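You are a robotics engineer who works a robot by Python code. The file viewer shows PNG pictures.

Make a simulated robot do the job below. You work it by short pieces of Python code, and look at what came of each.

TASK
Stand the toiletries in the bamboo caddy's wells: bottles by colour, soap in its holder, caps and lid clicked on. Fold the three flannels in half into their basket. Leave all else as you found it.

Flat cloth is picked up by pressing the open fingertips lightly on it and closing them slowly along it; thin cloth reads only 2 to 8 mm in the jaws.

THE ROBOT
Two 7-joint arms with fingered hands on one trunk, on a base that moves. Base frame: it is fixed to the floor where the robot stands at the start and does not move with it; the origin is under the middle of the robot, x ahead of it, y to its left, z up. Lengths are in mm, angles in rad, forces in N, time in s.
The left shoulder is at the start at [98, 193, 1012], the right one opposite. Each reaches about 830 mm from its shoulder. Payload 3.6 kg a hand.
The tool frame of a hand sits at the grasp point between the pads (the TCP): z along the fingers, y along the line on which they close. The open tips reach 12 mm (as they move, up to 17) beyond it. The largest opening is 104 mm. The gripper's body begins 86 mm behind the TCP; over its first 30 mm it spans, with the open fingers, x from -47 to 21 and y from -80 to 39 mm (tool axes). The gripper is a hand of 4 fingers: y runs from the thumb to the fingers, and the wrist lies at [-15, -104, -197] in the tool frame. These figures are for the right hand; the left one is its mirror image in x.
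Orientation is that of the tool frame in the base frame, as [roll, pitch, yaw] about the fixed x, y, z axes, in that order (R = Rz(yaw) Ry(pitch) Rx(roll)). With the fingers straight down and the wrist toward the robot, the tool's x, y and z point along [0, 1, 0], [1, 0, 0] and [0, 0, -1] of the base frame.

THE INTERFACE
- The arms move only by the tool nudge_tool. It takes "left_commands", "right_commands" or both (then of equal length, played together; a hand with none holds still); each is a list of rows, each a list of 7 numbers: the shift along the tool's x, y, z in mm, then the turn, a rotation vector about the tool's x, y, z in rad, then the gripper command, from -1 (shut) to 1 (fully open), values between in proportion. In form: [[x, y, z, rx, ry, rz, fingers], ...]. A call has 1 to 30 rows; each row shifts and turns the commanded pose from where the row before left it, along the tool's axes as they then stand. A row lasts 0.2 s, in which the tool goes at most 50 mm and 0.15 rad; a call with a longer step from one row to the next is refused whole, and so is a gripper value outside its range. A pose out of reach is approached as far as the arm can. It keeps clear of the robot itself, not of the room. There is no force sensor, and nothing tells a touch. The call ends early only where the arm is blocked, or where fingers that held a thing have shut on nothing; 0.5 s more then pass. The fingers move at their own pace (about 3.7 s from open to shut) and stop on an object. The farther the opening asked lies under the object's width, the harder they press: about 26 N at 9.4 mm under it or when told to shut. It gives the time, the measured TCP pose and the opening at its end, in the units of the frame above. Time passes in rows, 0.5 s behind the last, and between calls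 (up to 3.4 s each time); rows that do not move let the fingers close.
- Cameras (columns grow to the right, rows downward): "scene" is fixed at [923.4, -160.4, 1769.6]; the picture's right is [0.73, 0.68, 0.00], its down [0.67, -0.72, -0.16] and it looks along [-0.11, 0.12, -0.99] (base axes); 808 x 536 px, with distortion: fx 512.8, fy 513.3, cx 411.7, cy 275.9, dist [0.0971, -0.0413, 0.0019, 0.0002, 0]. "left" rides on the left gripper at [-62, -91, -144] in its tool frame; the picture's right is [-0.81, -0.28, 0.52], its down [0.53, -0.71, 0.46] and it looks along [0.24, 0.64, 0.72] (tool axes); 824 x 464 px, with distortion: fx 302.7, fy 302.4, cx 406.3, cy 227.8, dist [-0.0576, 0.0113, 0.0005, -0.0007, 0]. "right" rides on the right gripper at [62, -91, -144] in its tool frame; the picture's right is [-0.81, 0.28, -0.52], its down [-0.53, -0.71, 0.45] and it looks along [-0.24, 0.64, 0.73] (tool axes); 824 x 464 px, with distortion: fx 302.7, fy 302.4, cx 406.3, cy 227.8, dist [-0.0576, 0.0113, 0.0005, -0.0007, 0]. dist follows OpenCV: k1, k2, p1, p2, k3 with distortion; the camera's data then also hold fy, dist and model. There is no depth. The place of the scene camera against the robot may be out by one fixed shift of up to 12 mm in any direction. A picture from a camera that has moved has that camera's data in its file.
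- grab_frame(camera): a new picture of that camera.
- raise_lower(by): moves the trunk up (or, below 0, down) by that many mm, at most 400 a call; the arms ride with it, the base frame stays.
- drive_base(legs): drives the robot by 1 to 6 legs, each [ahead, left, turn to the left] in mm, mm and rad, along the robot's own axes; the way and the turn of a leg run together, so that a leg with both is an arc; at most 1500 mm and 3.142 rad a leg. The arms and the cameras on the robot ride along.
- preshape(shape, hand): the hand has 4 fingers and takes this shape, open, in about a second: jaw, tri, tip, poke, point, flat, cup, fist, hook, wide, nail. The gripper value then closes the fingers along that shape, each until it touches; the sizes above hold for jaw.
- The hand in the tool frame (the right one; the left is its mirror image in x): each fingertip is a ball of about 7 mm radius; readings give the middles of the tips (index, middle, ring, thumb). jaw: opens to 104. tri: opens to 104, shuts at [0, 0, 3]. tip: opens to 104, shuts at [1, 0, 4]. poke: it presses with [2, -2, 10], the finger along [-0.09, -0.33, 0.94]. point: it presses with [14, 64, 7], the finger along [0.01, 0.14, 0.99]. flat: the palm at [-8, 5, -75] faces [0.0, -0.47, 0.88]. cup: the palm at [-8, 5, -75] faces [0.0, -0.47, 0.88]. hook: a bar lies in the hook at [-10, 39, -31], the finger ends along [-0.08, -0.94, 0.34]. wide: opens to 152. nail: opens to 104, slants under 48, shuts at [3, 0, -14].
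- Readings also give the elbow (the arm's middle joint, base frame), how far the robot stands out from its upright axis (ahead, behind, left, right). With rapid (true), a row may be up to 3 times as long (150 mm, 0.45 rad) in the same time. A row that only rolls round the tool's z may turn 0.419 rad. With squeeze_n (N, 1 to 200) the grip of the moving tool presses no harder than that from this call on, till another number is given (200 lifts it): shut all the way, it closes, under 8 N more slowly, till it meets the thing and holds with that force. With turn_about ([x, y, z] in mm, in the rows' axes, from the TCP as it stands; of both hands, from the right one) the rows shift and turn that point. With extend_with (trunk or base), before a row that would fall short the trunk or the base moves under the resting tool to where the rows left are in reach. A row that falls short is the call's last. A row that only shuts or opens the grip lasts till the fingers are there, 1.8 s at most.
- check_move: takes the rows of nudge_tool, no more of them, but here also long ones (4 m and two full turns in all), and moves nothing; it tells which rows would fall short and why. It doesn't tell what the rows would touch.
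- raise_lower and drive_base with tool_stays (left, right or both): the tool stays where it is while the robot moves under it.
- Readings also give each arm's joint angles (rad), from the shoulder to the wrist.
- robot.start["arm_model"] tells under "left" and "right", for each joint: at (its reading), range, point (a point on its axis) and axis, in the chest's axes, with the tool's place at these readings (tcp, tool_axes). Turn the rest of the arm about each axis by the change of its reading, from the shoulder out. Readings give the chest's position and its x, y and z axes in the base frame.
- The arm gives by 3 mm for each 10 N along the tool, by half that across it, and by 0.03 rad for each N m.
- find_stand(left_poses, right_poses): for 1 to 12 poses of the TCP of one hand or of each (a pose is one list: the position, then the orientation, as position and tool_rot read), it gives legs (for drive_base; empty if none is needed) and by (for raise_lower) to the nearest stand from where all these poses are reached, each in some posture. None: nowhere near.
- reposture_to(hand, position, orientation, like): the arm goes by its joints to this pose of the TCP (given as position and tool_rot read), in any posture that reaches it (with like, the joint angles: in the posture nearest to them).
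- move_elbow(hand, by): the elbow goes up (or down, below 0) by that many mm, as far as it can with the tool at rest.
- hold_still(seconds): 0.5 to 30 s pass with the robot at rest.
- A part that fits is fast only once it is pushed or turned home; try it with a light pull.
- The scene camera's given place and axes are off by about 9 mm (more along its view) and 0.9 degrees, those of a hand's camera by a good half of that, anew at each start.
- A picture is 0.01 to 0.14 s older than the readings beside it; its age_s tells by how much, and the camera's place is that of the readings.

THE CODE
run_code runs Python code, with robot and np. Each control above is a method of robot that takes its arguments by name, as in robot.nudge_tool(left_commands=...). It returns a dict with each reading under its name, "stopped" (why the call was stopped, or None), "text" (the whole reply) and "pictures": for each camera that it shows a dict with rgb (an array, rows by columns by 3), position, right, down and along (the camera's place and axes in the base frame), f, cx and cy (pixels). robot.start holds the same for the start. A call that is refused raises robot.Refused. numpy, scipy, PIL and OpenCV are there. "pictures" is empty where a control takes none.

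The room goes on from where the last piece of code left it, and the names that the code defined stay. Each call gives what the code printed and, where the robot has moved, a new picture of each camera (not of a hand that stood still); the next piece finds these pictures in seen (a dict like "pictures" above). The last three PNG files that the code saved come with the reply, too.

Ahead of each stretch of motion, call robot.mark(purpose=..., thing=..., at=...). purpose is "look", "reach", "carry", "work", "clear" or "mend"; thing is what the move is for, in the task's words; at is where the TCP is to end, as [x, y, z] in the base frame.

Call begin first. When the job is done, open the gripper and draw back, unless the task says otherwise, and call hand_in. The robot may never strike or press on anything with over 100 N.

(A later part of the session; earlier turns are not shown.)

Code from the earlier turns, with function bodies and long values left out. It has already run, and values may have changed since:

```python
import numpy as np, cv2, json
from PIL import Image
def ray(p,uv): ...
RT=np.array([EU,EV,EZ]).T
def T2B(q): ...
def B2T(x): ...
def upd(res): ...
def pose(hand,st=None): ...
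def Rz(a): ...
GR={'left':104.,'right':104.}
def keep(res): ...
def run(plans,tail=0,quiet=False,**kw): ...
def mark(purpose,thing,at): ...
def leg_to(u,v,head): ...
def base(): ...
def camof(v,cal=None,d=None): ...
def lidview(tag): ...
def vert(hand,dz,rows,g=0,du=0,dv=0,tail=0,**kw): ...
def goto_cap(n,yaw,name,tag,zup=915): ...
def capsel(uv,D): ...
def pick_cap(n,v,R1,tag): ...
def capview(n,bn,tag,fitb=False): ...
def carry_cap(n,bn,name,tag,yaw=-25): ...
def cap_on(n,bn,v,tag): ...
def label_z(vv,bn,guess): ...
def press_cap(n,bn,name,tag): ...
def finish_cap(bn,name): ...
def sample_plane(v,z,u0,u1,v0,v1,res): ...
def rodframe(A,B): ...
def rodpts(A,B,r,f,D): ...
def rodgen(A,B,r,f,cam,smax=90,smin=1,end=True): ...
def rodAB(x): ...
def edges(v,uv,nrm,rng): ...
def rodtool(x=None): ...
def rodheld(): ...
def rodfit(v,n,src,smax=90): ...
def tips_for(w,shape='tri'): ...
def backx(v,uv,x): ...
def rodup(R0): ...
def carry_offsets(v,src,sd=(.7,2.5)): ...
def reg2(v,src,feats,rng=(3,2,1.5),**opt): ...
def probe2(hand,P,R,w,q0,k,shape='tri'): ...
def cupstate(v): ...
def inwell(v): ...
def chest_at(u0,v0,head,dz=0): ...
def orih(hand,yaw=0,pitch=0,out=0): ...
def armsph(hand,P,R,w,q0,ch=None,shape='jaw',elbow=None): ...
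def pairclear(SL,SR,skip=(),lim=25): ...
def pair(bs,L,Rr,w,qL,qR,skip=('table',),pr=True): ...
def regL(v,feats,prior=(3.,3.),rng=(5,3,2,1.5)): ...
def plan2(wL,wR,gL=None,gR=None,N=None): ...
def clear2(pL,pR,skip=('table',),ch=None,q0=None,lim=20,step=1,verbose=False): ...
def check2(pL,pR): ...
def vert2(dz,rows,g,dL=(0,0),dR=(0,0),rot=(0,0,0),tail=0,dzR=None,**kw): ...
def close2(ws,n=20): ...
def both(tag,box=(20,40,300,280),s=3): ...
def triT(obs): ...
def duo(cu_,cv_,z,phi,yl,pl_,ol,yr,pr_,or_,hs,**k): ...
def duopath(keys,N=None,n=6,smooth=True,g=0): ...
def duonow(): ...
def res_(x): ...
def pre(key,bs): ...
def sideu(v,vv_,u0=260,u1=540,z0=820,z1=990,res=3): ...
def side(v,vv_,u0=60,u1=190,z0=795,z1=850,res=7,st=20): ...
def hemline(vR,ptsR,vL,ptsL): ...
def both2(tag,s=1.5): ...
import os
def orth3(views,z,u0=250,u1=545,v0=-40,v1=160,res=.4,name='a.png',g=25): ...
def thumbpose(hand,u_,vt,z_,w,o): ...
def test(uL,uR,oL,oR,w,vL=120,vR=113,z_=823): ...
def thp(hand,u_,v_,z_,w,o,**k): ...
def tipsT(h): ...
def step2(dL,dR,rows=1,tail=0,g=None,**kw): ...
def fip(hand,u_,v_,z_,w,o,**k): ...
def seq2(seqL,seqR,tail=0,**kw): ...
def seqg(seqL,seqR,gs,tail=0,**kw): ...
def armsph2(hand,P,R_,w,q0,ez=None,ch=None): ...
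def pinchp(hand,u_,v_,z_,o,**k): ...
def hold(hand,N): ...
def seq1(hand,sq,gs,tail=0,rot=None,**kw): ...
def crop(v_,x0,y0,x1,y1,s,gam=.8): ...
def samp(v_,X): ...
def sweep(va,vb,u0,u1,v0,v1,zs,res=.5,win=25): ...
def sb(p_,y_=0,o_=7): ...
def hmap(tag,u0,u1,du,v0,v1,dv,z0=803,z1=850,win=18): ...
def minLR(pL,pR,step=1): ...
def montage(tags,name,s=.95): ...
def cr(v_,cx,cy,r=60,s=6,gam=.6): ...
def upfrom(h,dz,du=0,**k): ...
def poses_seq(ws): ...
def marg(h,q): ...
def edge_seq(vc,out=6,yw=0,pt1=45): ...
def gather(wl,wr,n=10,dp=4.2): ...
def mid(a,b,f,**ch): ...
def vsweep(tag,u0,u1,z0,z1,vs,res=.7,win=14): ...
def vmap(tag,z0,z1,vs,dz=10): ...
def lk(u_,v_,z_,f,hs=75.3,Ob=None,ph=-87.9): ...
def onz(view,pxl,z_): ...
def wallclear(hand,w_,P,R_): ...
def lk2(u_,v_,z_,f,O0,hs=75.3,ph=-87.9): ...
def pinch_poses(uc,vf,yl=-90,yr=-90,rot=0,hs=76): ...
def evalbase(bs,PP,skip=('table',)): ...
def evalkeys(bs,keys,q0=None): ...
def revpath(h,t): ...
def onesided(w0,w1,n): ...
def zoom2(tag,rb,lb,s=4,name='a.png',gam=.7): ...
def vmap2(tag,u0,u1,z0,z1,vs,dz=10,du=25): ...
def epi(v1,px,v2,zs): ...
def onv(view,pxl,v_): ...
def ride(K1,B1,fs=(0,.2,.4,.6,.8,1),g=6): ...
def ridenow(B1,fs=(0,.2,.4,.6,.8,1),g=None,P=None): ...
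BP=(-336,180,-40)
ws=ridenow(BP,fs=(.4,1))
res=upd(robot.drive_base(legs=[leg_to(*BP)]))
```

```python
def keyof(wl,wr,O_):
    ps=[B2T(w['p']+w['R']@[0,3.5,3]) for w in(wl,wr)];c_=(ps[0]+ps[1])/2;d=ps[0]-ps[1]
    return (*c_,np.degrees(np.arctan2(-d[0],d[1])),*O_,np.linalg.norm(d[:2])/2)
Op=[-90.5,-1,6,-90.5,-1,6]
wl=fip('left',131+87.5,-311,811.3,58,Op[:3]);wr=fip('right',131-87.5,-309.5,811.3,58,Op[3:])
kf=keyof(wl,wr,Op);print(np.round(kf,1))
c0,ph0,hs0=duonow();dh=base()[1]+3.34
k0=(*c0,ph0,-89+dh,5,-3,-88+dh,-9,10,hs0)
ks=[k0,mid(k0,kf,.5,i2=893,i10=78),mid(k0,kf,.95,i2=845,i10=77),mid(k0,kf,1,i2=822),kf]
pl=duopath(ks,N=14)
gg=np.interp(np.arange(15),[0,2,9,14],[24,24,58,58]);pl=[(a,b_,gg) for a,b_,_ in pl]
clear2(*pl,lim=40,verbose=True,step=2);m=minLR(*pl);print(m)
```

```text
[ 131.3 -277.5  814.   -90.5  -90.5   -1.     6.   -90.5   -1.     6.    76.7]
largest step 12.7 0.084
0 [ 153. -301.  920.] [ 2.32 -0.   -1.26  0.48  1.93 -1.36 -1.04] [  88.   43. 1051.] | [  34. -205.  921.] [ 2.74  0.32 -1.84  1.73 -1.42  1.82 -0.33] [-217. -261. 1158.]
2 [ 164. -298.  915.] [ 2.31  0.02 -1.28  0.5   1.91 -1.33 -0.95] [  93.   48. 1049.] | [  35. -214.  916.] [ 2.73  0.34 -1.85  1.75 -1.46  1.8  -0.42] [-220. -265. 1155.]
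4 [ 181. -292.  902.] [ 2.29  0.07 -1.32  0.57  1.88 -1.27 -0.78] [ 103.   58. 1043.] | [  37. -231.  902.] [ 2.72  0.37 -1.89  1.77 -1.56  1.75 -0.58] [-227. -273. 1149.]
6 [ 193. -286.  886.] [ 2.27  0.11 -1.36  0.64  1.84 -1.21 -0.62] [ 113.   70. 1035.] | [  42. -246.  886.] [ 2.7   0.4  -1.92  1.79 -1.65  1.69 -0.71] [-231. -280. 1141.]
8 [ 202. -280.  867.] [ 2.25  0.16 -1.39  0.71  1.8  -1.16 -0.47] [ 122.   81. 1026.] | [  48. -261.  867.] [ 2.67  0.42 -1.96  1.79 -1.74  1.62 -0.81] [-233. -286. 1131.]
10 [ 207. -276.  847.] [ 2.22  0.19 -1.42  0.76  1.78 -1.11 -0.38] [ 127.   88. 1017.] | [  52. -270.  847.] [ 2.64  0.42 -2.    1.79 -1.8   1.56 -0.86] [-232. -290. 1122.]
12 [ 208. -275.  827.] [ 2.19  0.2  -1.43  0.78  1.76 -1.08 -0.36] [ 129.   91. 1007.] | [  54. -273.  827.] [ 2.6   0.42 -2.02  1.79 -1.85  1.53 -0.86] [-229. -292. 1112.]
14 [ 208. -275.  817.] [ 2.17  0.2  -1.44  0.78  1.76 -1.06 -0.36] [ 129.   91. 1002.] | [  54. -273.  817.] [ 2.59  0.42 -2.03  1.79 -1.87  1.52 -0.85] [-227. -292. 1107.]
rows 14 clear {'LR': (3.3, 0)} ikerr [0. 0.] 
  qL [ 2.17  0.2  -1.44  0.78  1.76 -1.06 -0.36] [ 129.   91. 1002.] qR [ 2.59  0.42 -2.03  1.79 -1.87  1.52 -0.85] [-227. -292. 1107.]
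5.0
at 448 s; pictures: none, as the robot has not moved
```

```python
mark('reach','purple flannel',pl[1][0][-1])
res=run({'left':pl[0],'right':pl[1]},squeeze_n=200)
print(tipsT('left').tolist(),tipsT('right').tolist());both2('zv9')
```

```text
left rows 14 err [-1.    0.44  0.84] [-0.22 -0.1   0.05]
right rows 14 err [-1.09  0.31  1.04] [ 0.12 -0.07 -0.19]
t 451.6 stopped: None
left T [ 207.4 -274.2  817.9] w 56.3 elbowT [ 129.   92. 1001.] q [2.168, 0.204, -1.429, 0.785, 1.747, -1.059, -0.354]
   tips [[-6.0, 34.9, 3.8], [10.4, 36.1, 3.6], [27.4, 36.3, -0.2], [0.1, -37.4, 3.0]]
right T [  53.2 -273.1  818.1] w 57.6 elbowT [-229. -295. 1102.] q [2.567, 0.428, -2.005, 1.792, -1.881, 1.538, -0.855]
   tips [[6.0, 37.0, 4.0], [-10.6, 35.0, 4.1], [-28.3, 37.2, -0.1], [-0.1, -36.6, 3.0]]
   TEXT ["left joints allow a turn about the tool's z of: [0.175, -1.047]", "right joints allow a turn about the tool's z of: [4.538, -1.571]"]
[[200.7, -309.0, 814.3], [217.0, -310.4, 812.8], [234.3, -310.8, 814.8], [207.5, -236.8, 815.4]] [[59.2, -310.0, 814.0], [42.7, -307.8, 812.2], [24.7, -309.9, 814.5], [53.8, -236.4, 815.8]]
at 452 s; pictures: scene, right, left, a.png
```

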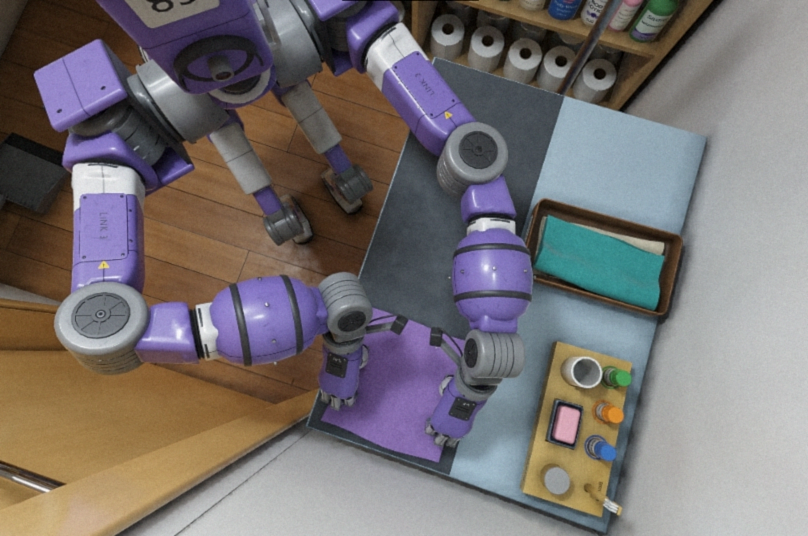

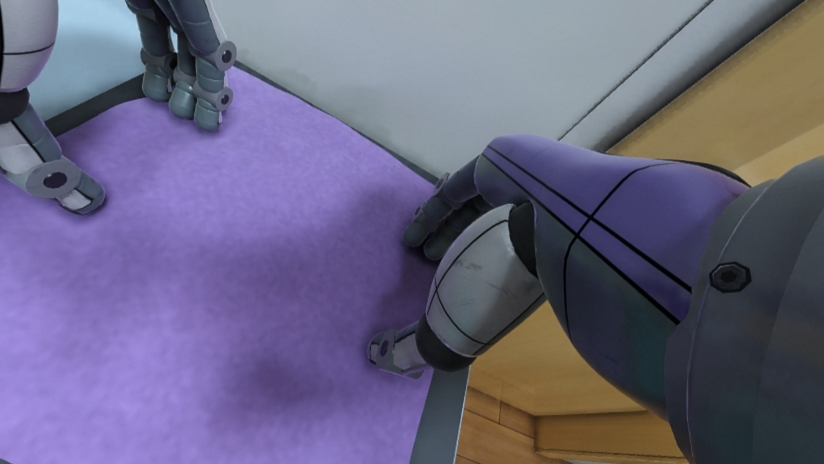

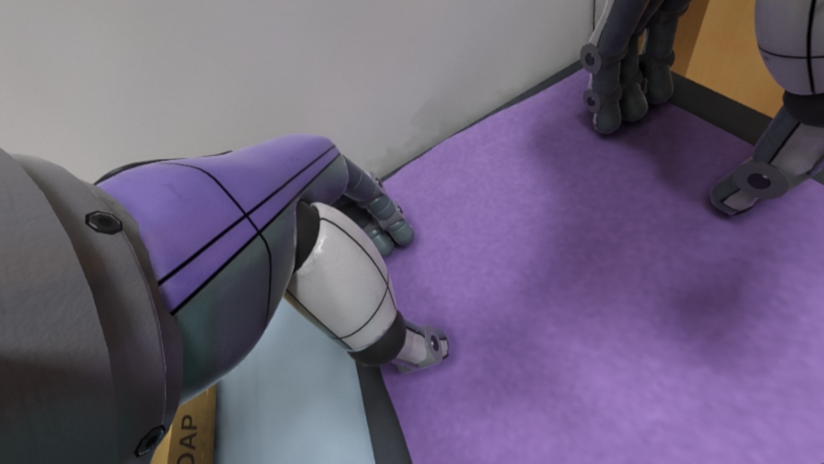

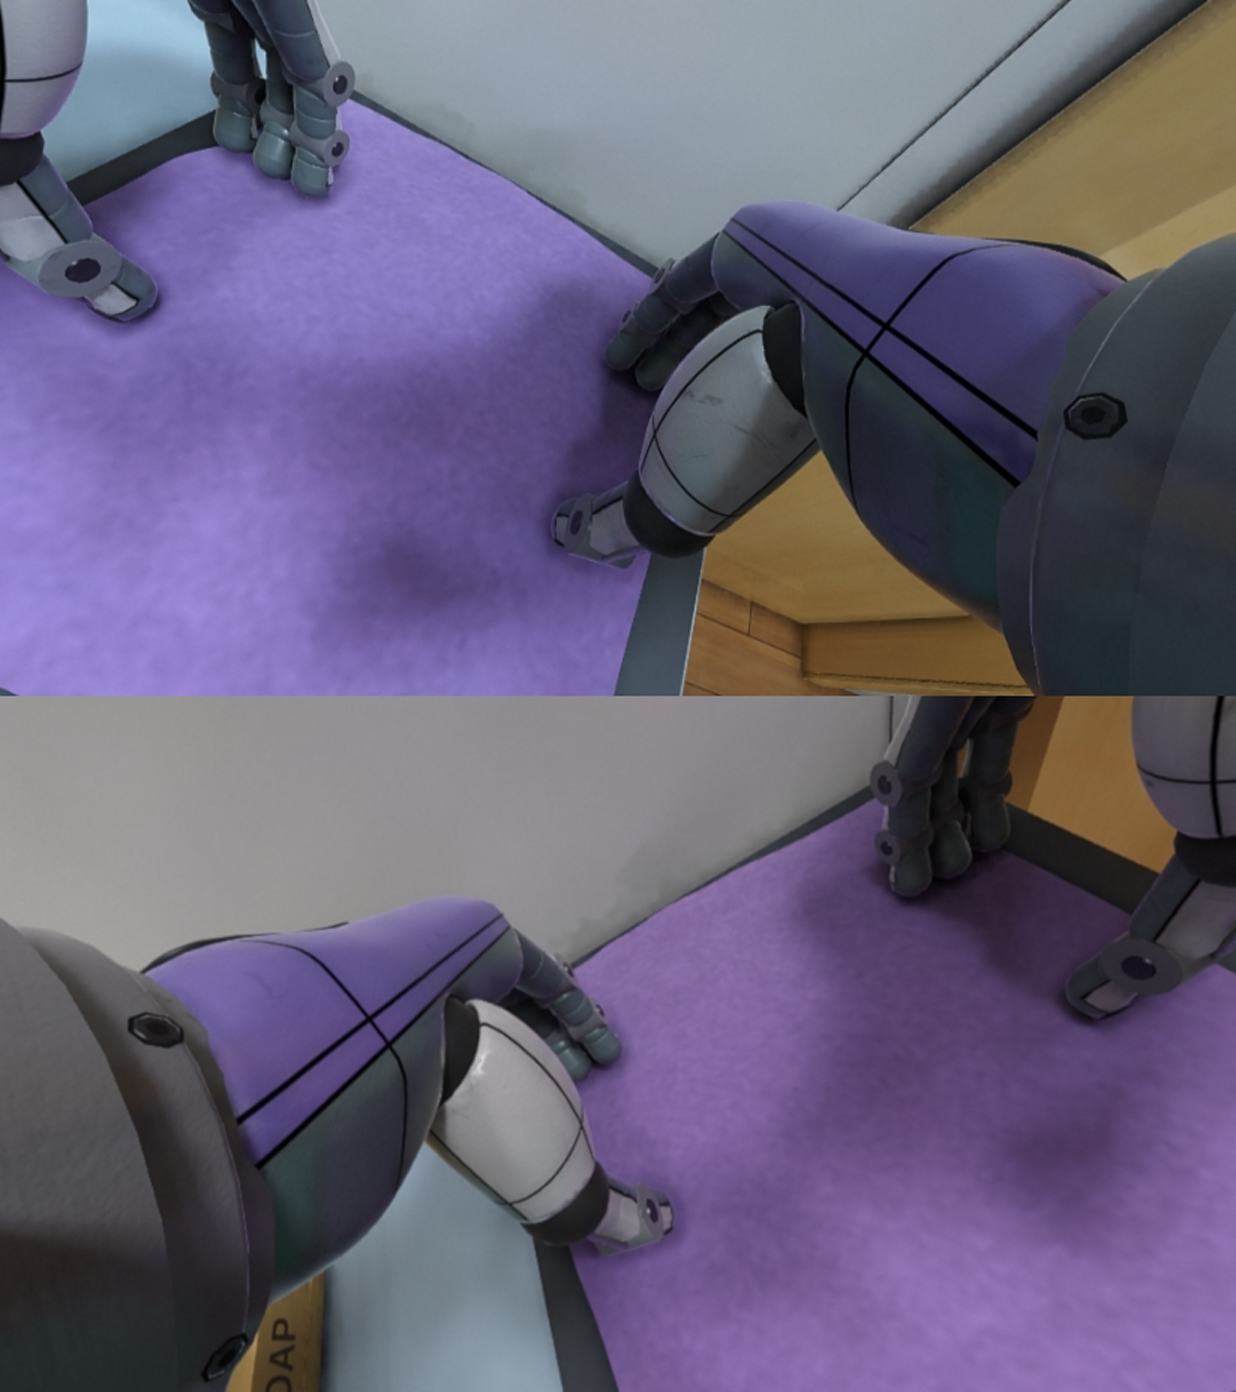

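```python
mark('work','purple flannel',pose('right')[0]+RT@np.array([0,40,0]))
sq=[(0,1,-.6),(0,3,0),(0,4,0),(0,4,0),(0,4,0),(0,2,0)]
seq2(sq,sq);print(tipsT('left').tolist(),tipsT('right').tolist());both2('zu1')
hmap('zu1',50,210,20,-320,-160,10,z0=800,z1=835,win=16)
```

```text
left asked [ 0.  18.  -0.6] went [ 0.5 16.7 -0.2] thumb [208.0, -220.1, 815.1] w 57.1 None
right asked [ 0.  18.  -0.6] went [ 0.3 17.1  0. ] thumb [54.1, -219.3, 815.7] w 57.5 None
[[200.6, -294.1, 813.8], [217.4, -293.6, 812.7], [234.1, -295.3, 815.0], [208.0, -220.1, 815.1]] [[59.5, -292.9, 814.2], [43.3, -290.6, 812.8], [25.0, -292.8, 814.6], [54.1, -219.3, 815.7]]
     -160  -170  -180  -190  -200  -210  -220  -230  -240  -250  -260  -270  -280  -290  -300  -310  -320
210  34/0  26/0  12/0   5/2  28/4  12/6  31/4   8/3  23/4  10/4  15/3  30/5  31/6  27/4   9/2  15/2  10/3
190   6/6   4/2   5/1  34/2  20/2   0/4  24/5  23/2   0/3   0/1   0/5  23/3  13/5  16/4  13/5  11/5   9/2
170  30/3  31/3  19/2  30/3  16/1  11/2  25/3  23/4  31/2  34/2  15/1   0/3  24/1  10/2  13/3  10/3  22/2
150  34/2  31/2  11/3  20/4   0/1  22/3  12/3  27/4   8/2  10/3  34/2  18/2   3/1  33/3  10/3  34/5  10/4
130  33/4  33/2  11/1  28/3  11/3  30/2  29/2  34/2   1/3  26/2  29/4  28/3  12/3  33/3   9/4   7/3   8/4
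110  24/3  23/0  34/2  34/4  18/1  20/3  24/3  30/2   8/3  12/2  10/2  19/2  20/2   3/2  34/1  13/3  10/4
 90  22/4  24/3  31/2  33/1  26/2  17/2   5/3  31/2  27/3  26/2  20/3  25/2  34/2  17/2  21/4   9/4  34/7
 70   0/4  10/1  14/0  21/2  29/5  16/5  14/5  31/2   6/3   6/2  34/4  11/5  11/8   7/4  29/6  26/5  34/7
 50  34/0  25/0   0/0  19/2   0/2  18/1  14/3  28/2  15/0   7/1   1/2   8/4   7/6  22/3   6/6  26/3   8/2
at 453 s; pictures: scene, right, left, a.png
```

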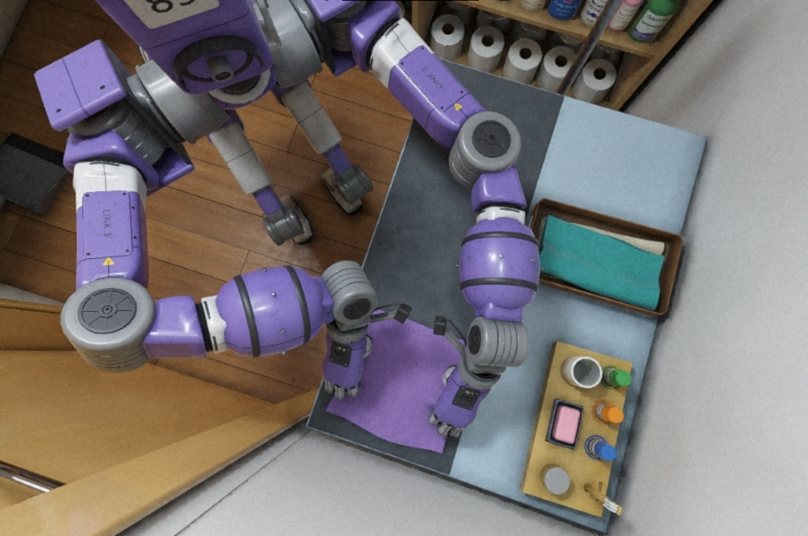

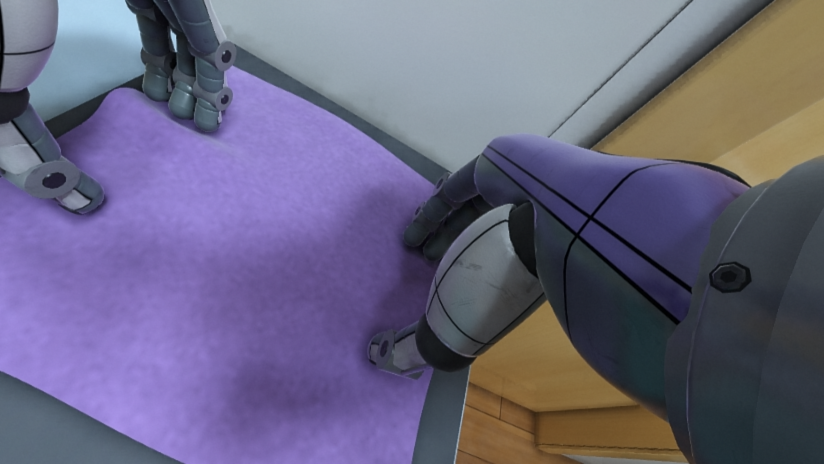

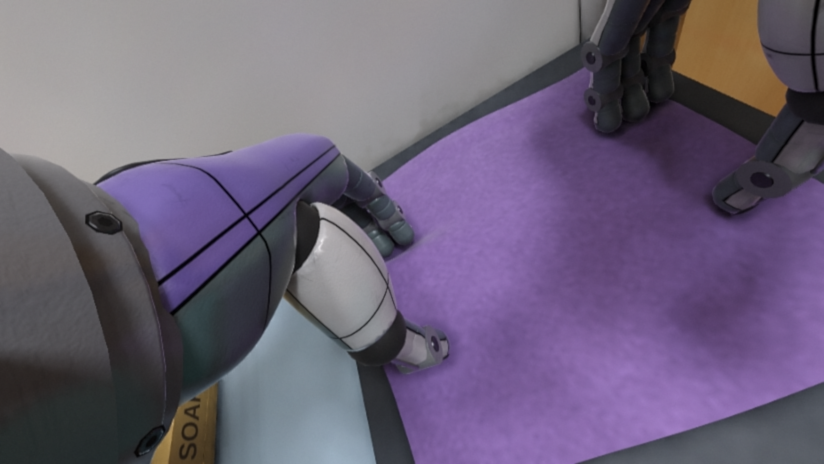

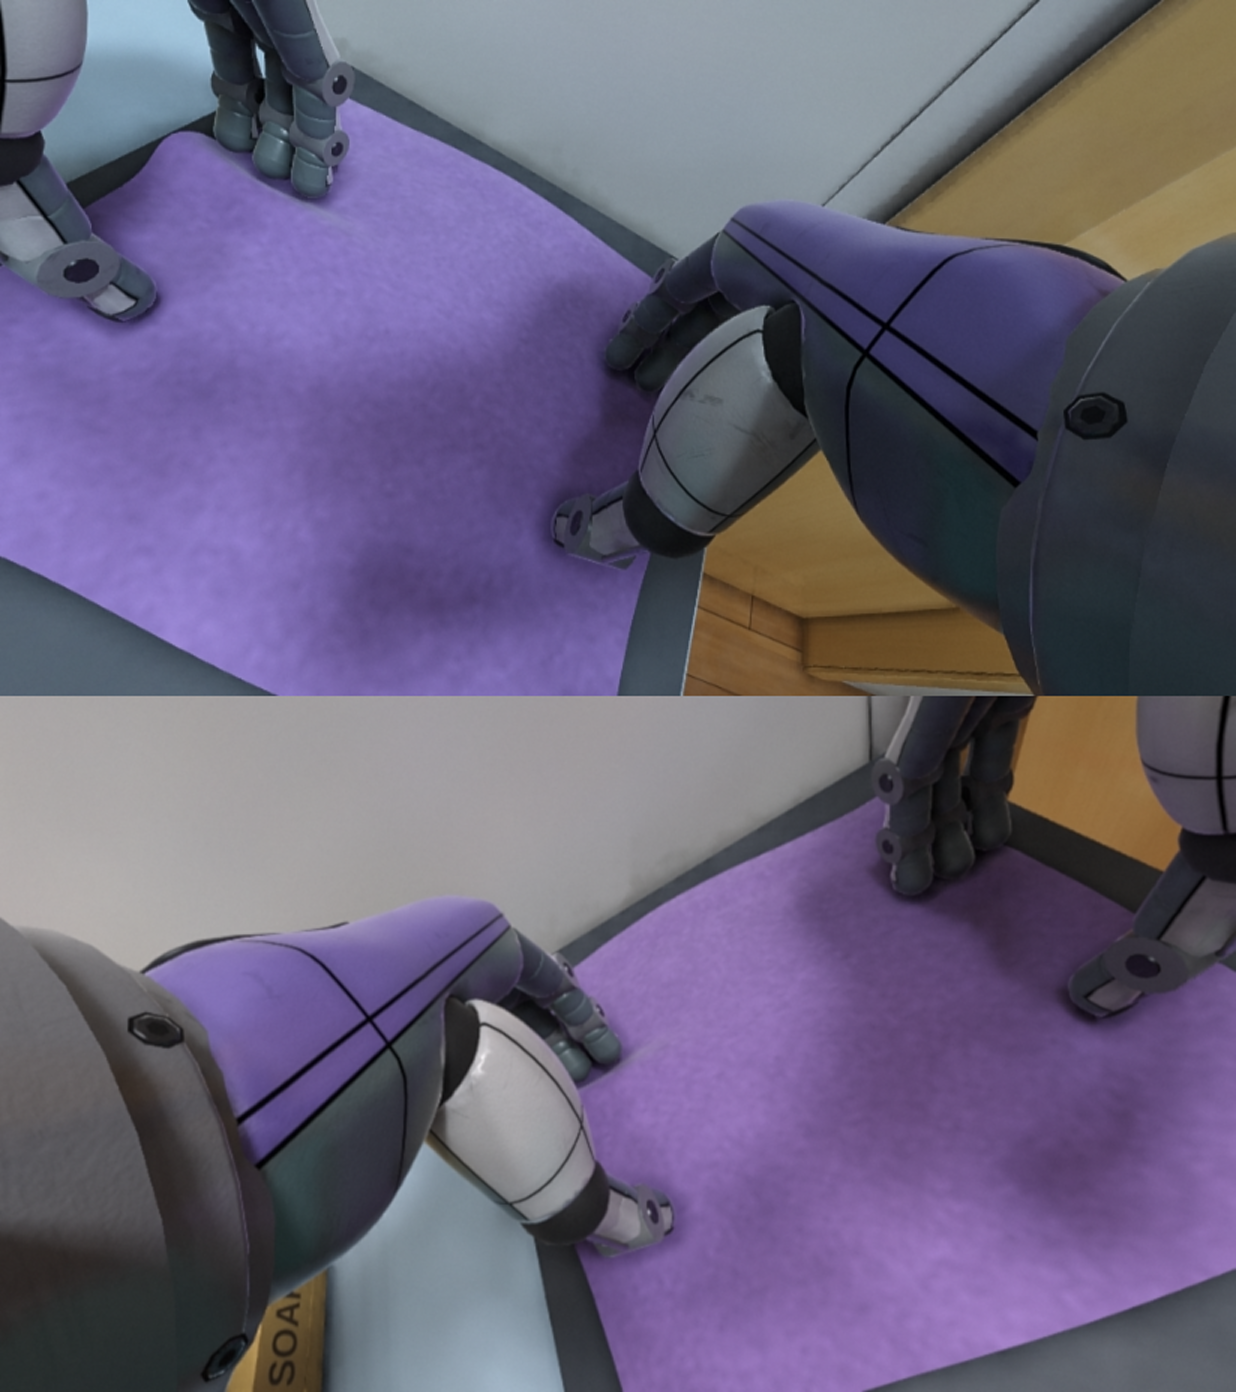

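```python
orth3(['R_zu1','L_zu1','S_zu1'],806,-20,280,-400,-110,.62,'b.png')
orth3(['R_zv9','L_zv9','S_zv9'],806,-20,280,-400,-110,.62,'c.png')
a_=np.array(Image.open('b.png'));b_=np.array(Image.open('c.png'));Image.fromarray(np.concatenate([b_,a_],0)).save('b.png');os.remove('c.png')
```

```text
at 453 s; pictures: b.png
```

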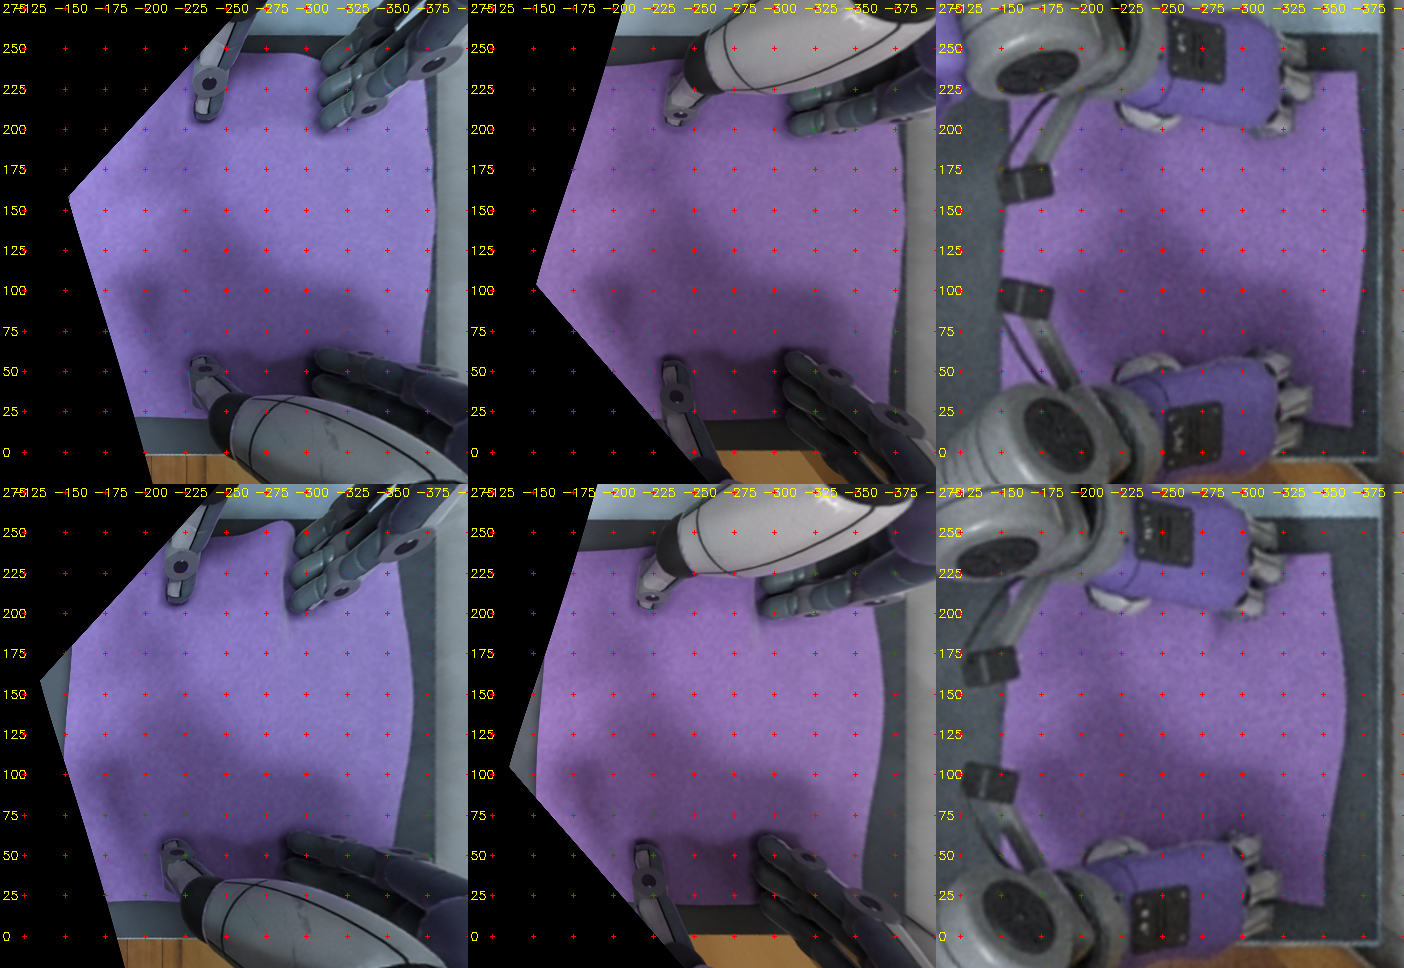

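```python
sq=[(0,2,0),(0,4,0),(0,3,0),(0,2,0)]
seq2(sq,sq);print(tipsT('left').tolist(),tipsT('right').tolist());both2('zu2')
orth3(['R_zu2','L_zu2','S_zu2'],806,-20,280,-400,-110,.62,'b.png')
```

```text
left asked [ 0 11  0] went [ 0.2 11.6 -0.3] thumb [208.1, -208.5, 814.9] w 56.8 None
right asked [ 0 11  0] went [ 0.3 10.3  0. ] thumb [54.3, -208.9, 815.7] w 58.0 None
[[200.7, -282.5, 813.4], [218.4, -280.2, 812.2], [234.3, -283.7, 814.6], [208.1, -208.5, 814.9]] [[59.8, -282.6, 814.2], [42.9, -280.9, 812.4], [25.3, -282.4, 814.5], [54.3, -208.9, 815.7]]
at 454 s; pictures: scene, right, left, a.png, b.png
```

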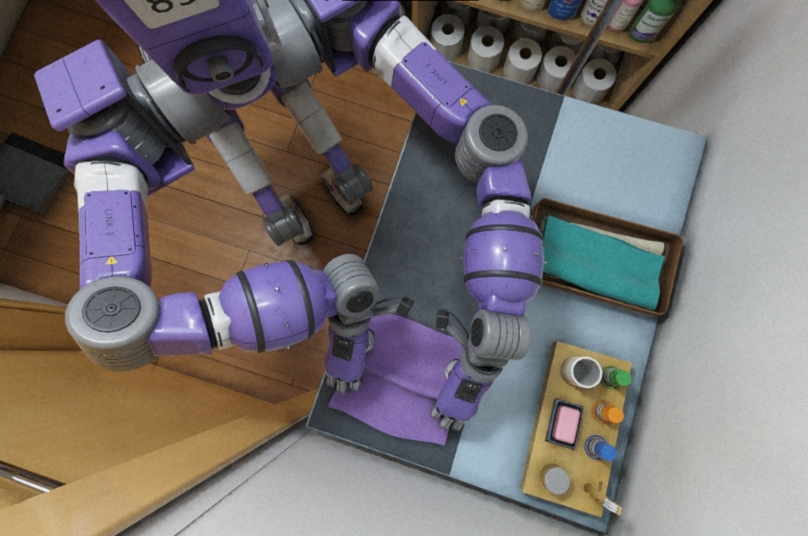

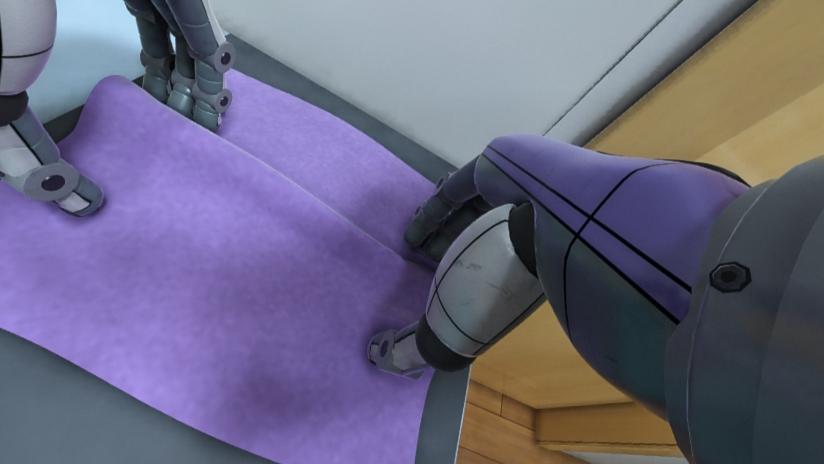

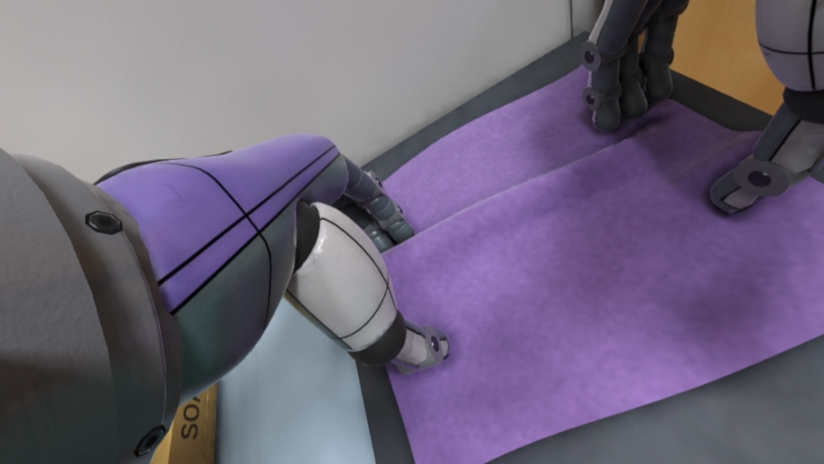

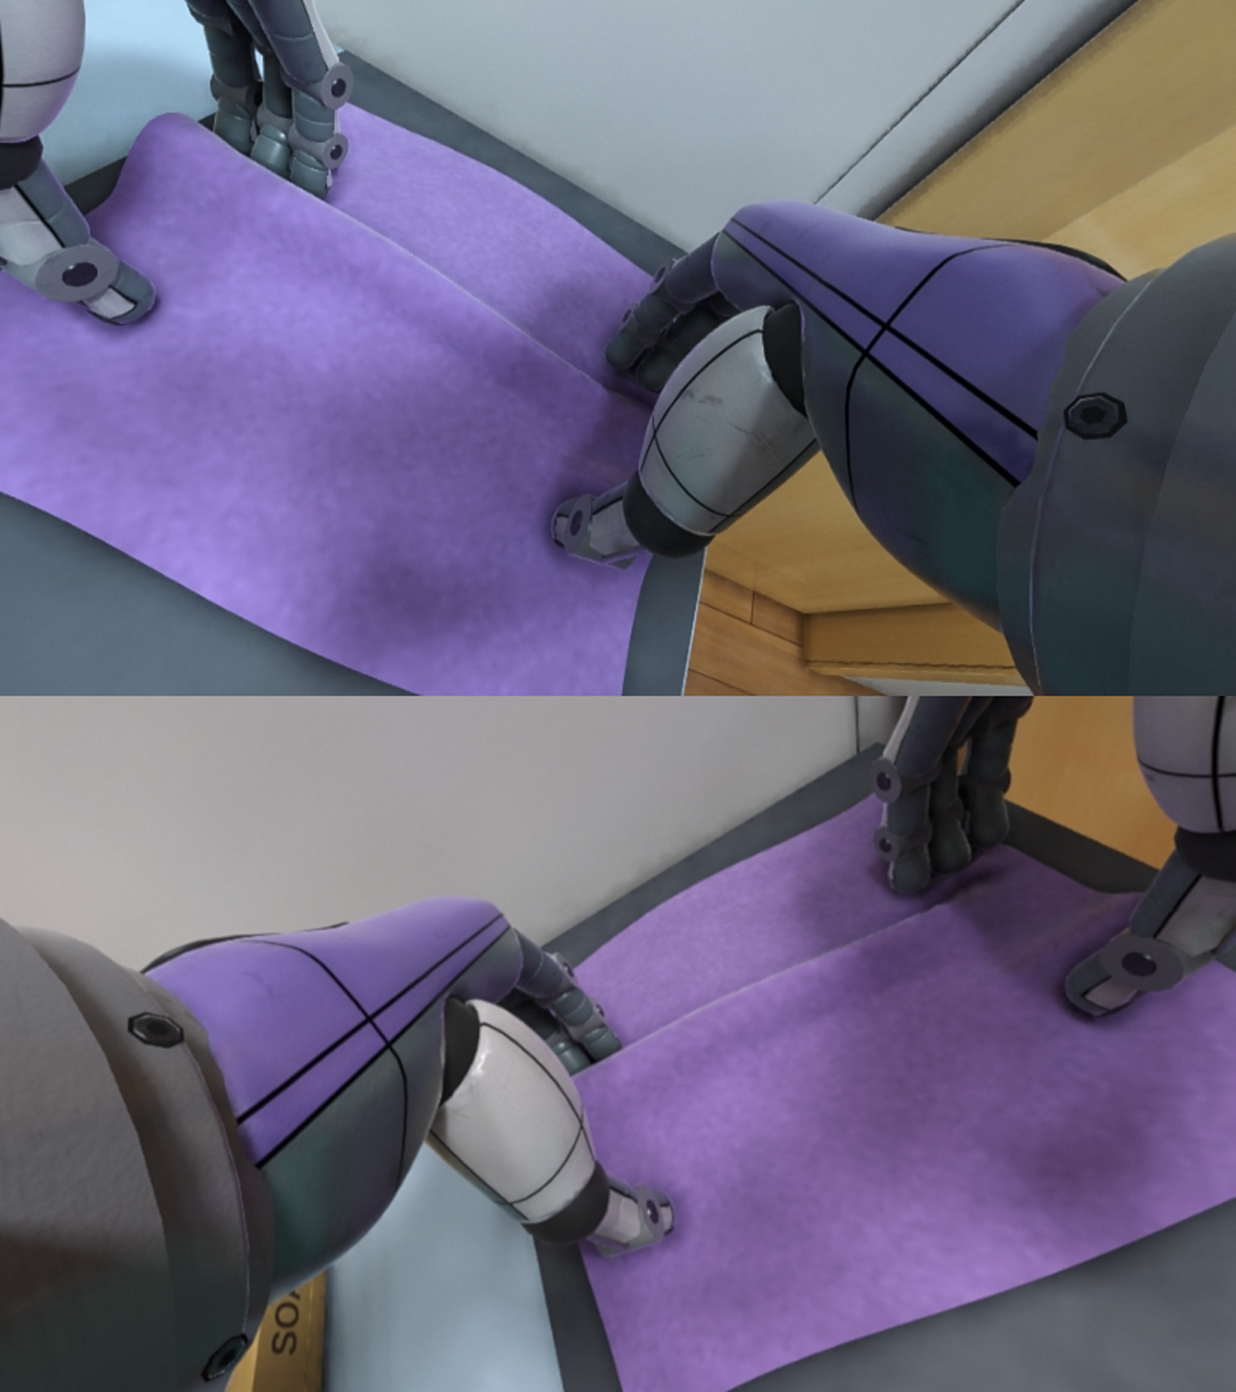

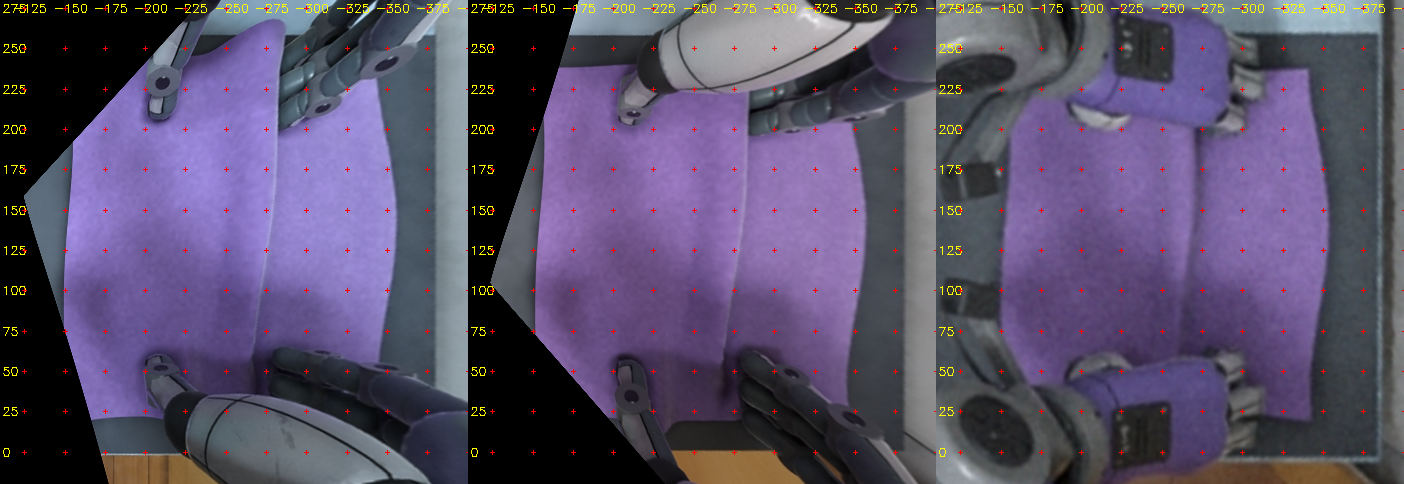

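```python
sL=[(0,2,0),(0,4,0),(0,3,0),(0,2,0)];sR=[(0,3,0),(0,4.5,0),(0,4.5,0),(0,2,0)]
seq2(sL,sR);print(tipsT('left').tolist(),tipsT('right').tolist());both2('zu3')
orth3(['R_zu3','L_zu3','S_zu3'],806,-20,280,-400,-110,.62,'b.png')
```

```text
left asked [ 0 11  0] went [-0.3 10.8  0.4] thumb [207.8, -197.7, 815.3] w 57.1 None
right asked [ 0. 14.  0.] went [-0.9 14.8  0.1] thumb [53.5, -194.1, 815.8] w 58.3 None
[[200.5, -271.7, 813.8], [217.9, -271.3, 812.4], [234.0, -272.9, 815.0], [207.8, -197.7, 815.3]] [[58.9, -267.7, 814.3], [42.5, -266.4, 813.7], [25.2, -267.6, 814.7], [53.5, -194.1, 815.8]]
at 456 s; pictures: scene, right, left, a.png, b.png
```

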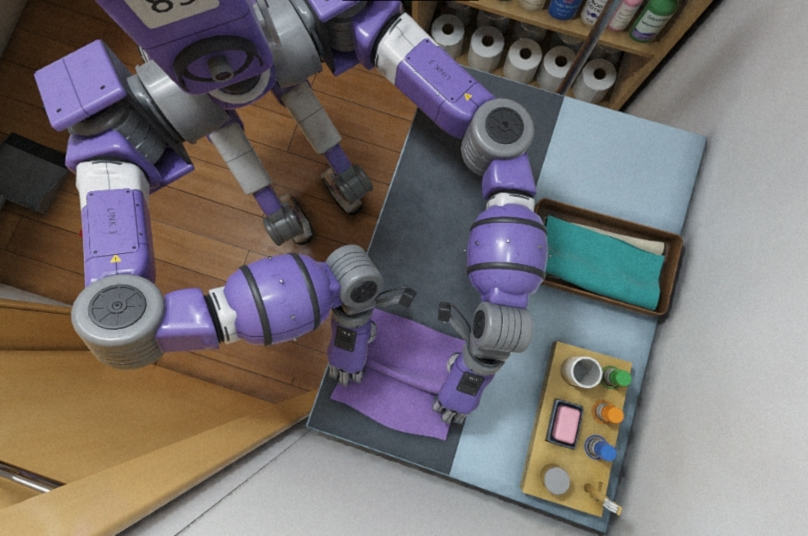

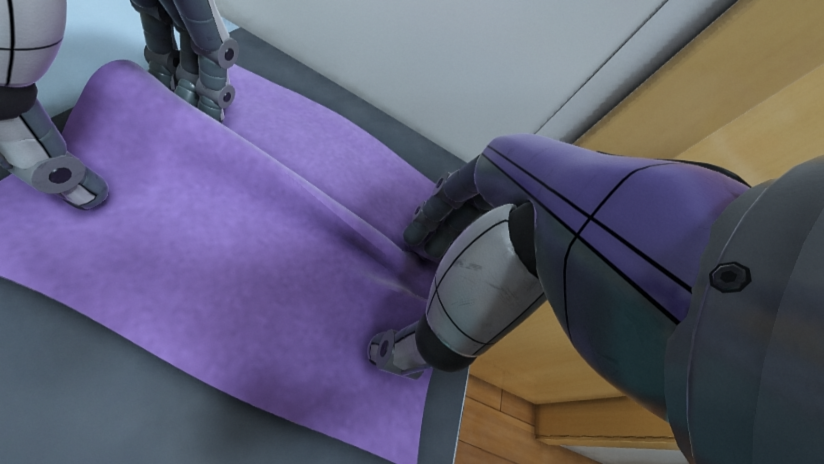

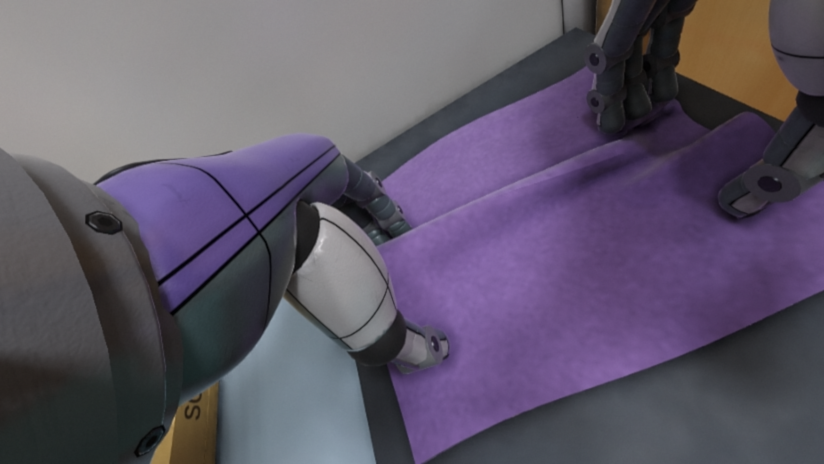

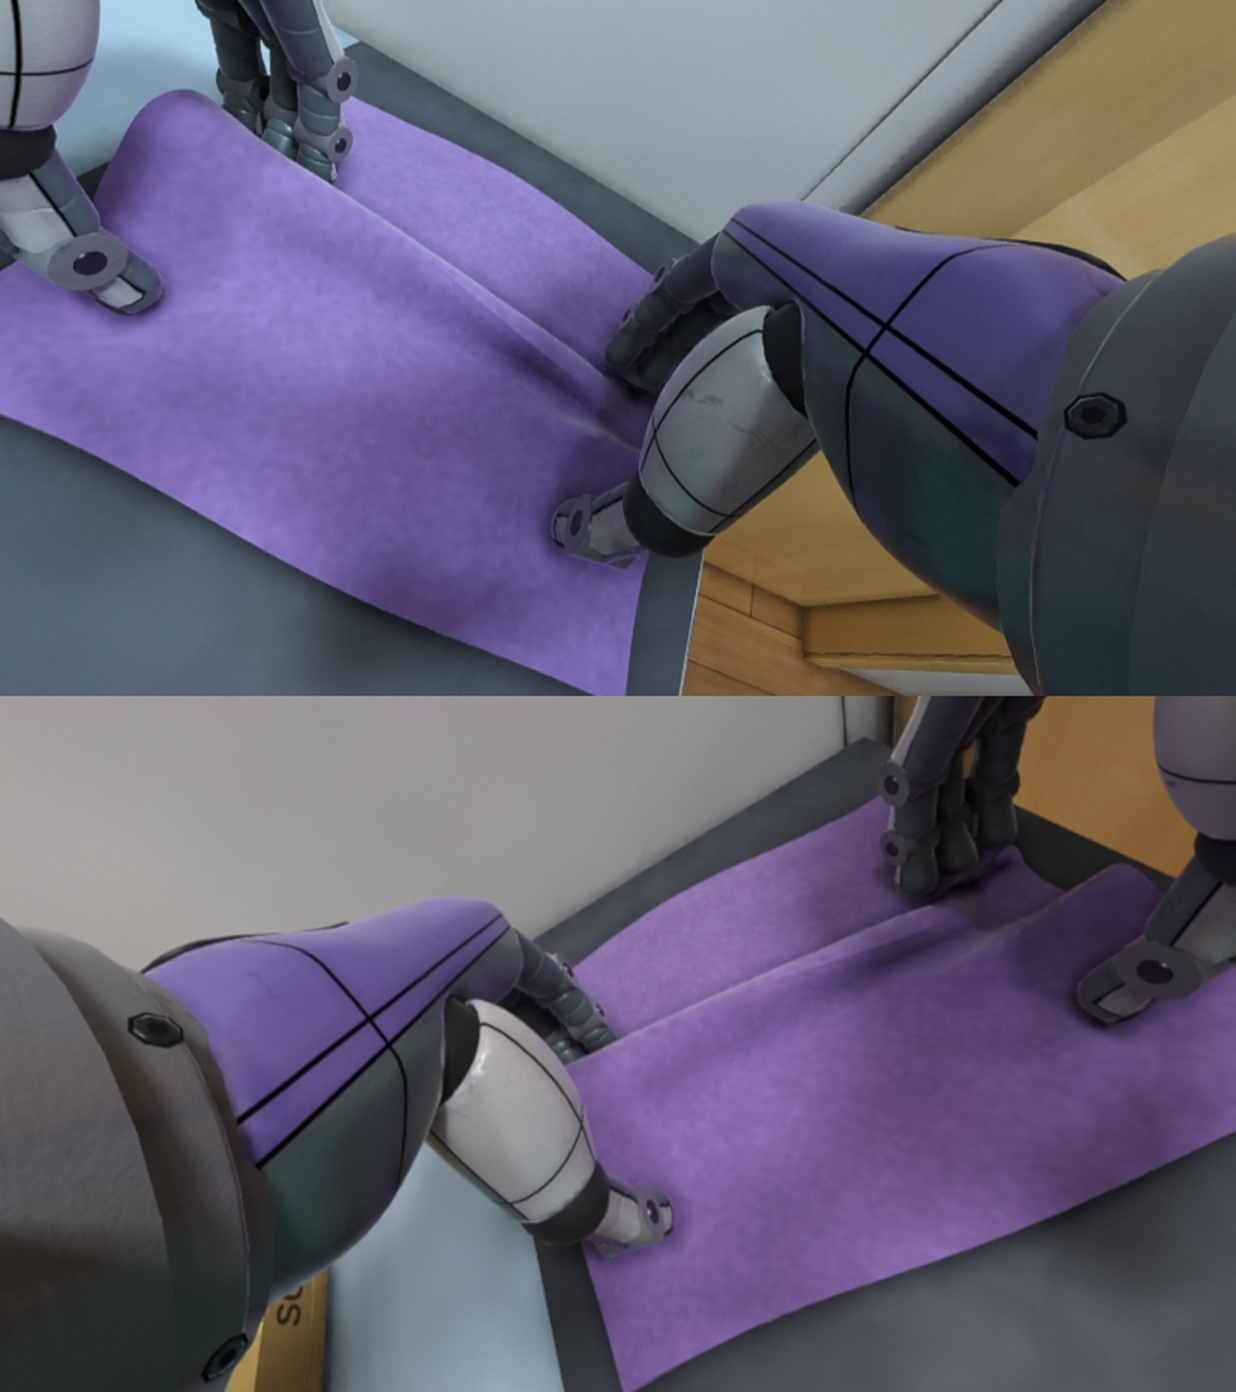

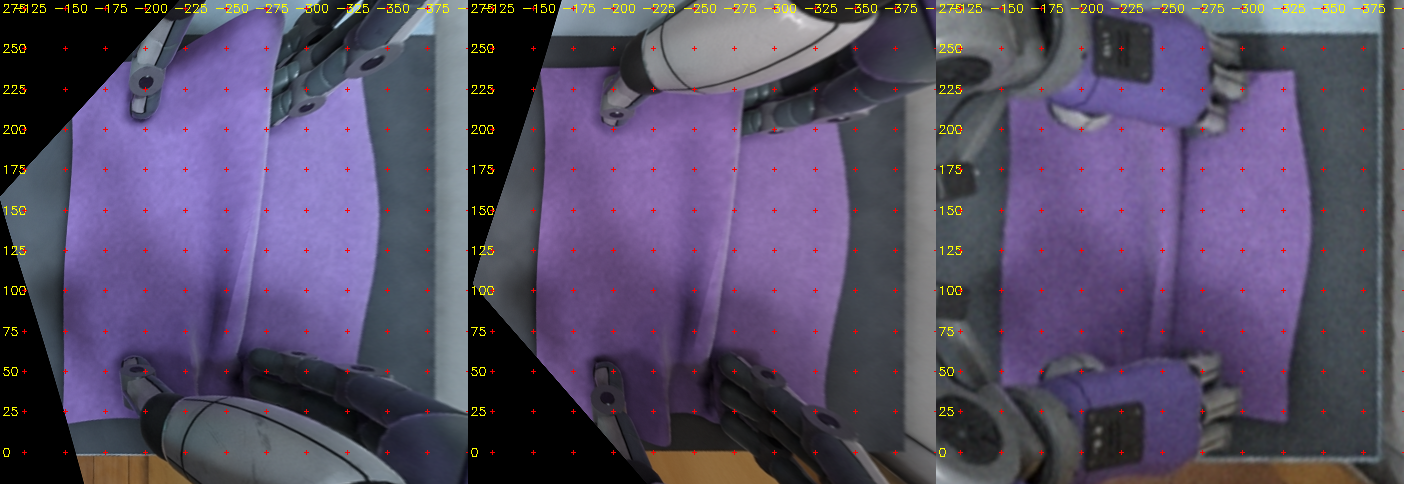

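```python
def onu(view,pxl,u_):
    cam=camof(view);o=B2T(cam['position']);d=ray(cam,np.array(pxl,float))@RT;t=(u_-o[0])/d[0];return (o+t*d).round(1)
zoom2('zu3',(40,40,260,220),(560,70,800,240),4.2)
for px in [(674,100),(683,110),(695,122),(709,129),(725,122),(740,113),(750,111),(765,119),(775,133)]: print(px,onu('L_zu3',px,23))
for px in [(62,133),(72,108),(85,82),(105,63),(122,59),(140,66)]: print(px,onu('R_zu3',px,239))
print('first',triT([('R_zu3',(400,250)),('L_zu3',(615,140))]),'second',triT([('R_zu3',(400,287)),('L_zu3',(663,157))]))
hmap('zu3',40,100,10,-275,-200,5,z0=802,z1=835,win=10)
```

```text
(674, 100) [  23.  -261.   810.6]
(683, 110) [  23.  -254.   807.5]
(695, 122) [  23.  -245.2  804.2]
(709, 129) [  23.  -236.7  804.7]
(725, 122) [  23.  -231.   813.5]
(740, 113) [  23.  -226.7  821.9]
(750, 111) [  23.  -223.3  825.1]
(765, 119) [  23.  -216.4  824.7]
(775, 133) [  23.  -210.1  820.5]
(62, 133) [ 239.  -215.3  815.5]
(72, 108) [ 239.  -224.4  825. ]
(85, 82) [ 239.  -234.7  834.2]
(105, 63) [ 239.  -246.8  838.9]
(122, 59) [ 239.  -255.8  837.4]
(140, 66) [ 239.  -264.5  829.7]
first (array([  62.1, -257.6,  806.7]), [array([ 1.3, -2.3]), array([1.5, 2.5])]) second (array([  54.2, -232.2,  807.9]), [array([ 1. , -1.9]), array([1.4, 2. ])])
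     -200  -205  -210  -215  -220  -225  -230  -235  -240  -245  -250  -255  -260  -265  -270  -275
100  20/1  29/5  16/3  25/2   7/4  34/5  32/8  25/8  17/7  28/6  22/5  15/5   9/5  11/2  10/4   5/4
 90  34/2  17/4  27/3  11/3  32/7  25/8  32/8  22/6  15/6   6/7  33/7  29/5  21/4  17/5   8/3  23/3
 80   3/7   2/4  24/4  21/5  30/5  34/7  13/7   9/8  32/7  24/6  25/4  23/7  19/6  31/2  27/5  25/6
 70  15/4  14/3  11/6  28/5  25/7  32/7  26/6  34/8  27/7  19/8  11/5   7/3  14/2  11/8   7/8  29/8
 60  13/6  24/6  10/5  17/7  13/8  16/8  10/8   3/7  24/7  11/8  10/8   2/7  23/2  15/8  12/5  22/2
 50   7/3  11/2  24/3  22/5  20/3  34/7  34/8  11/6   5/7  15/7   8/8   4/6   2/5  11/4  34/7   8/6
 40  10/7  10/4  11/4  34/3   5/5   9/6  22/5  12/5  13/3  25/4   5/6  27/5  26/5  12/7  14/8  34/1
at 456 s; pictures: a.png
```

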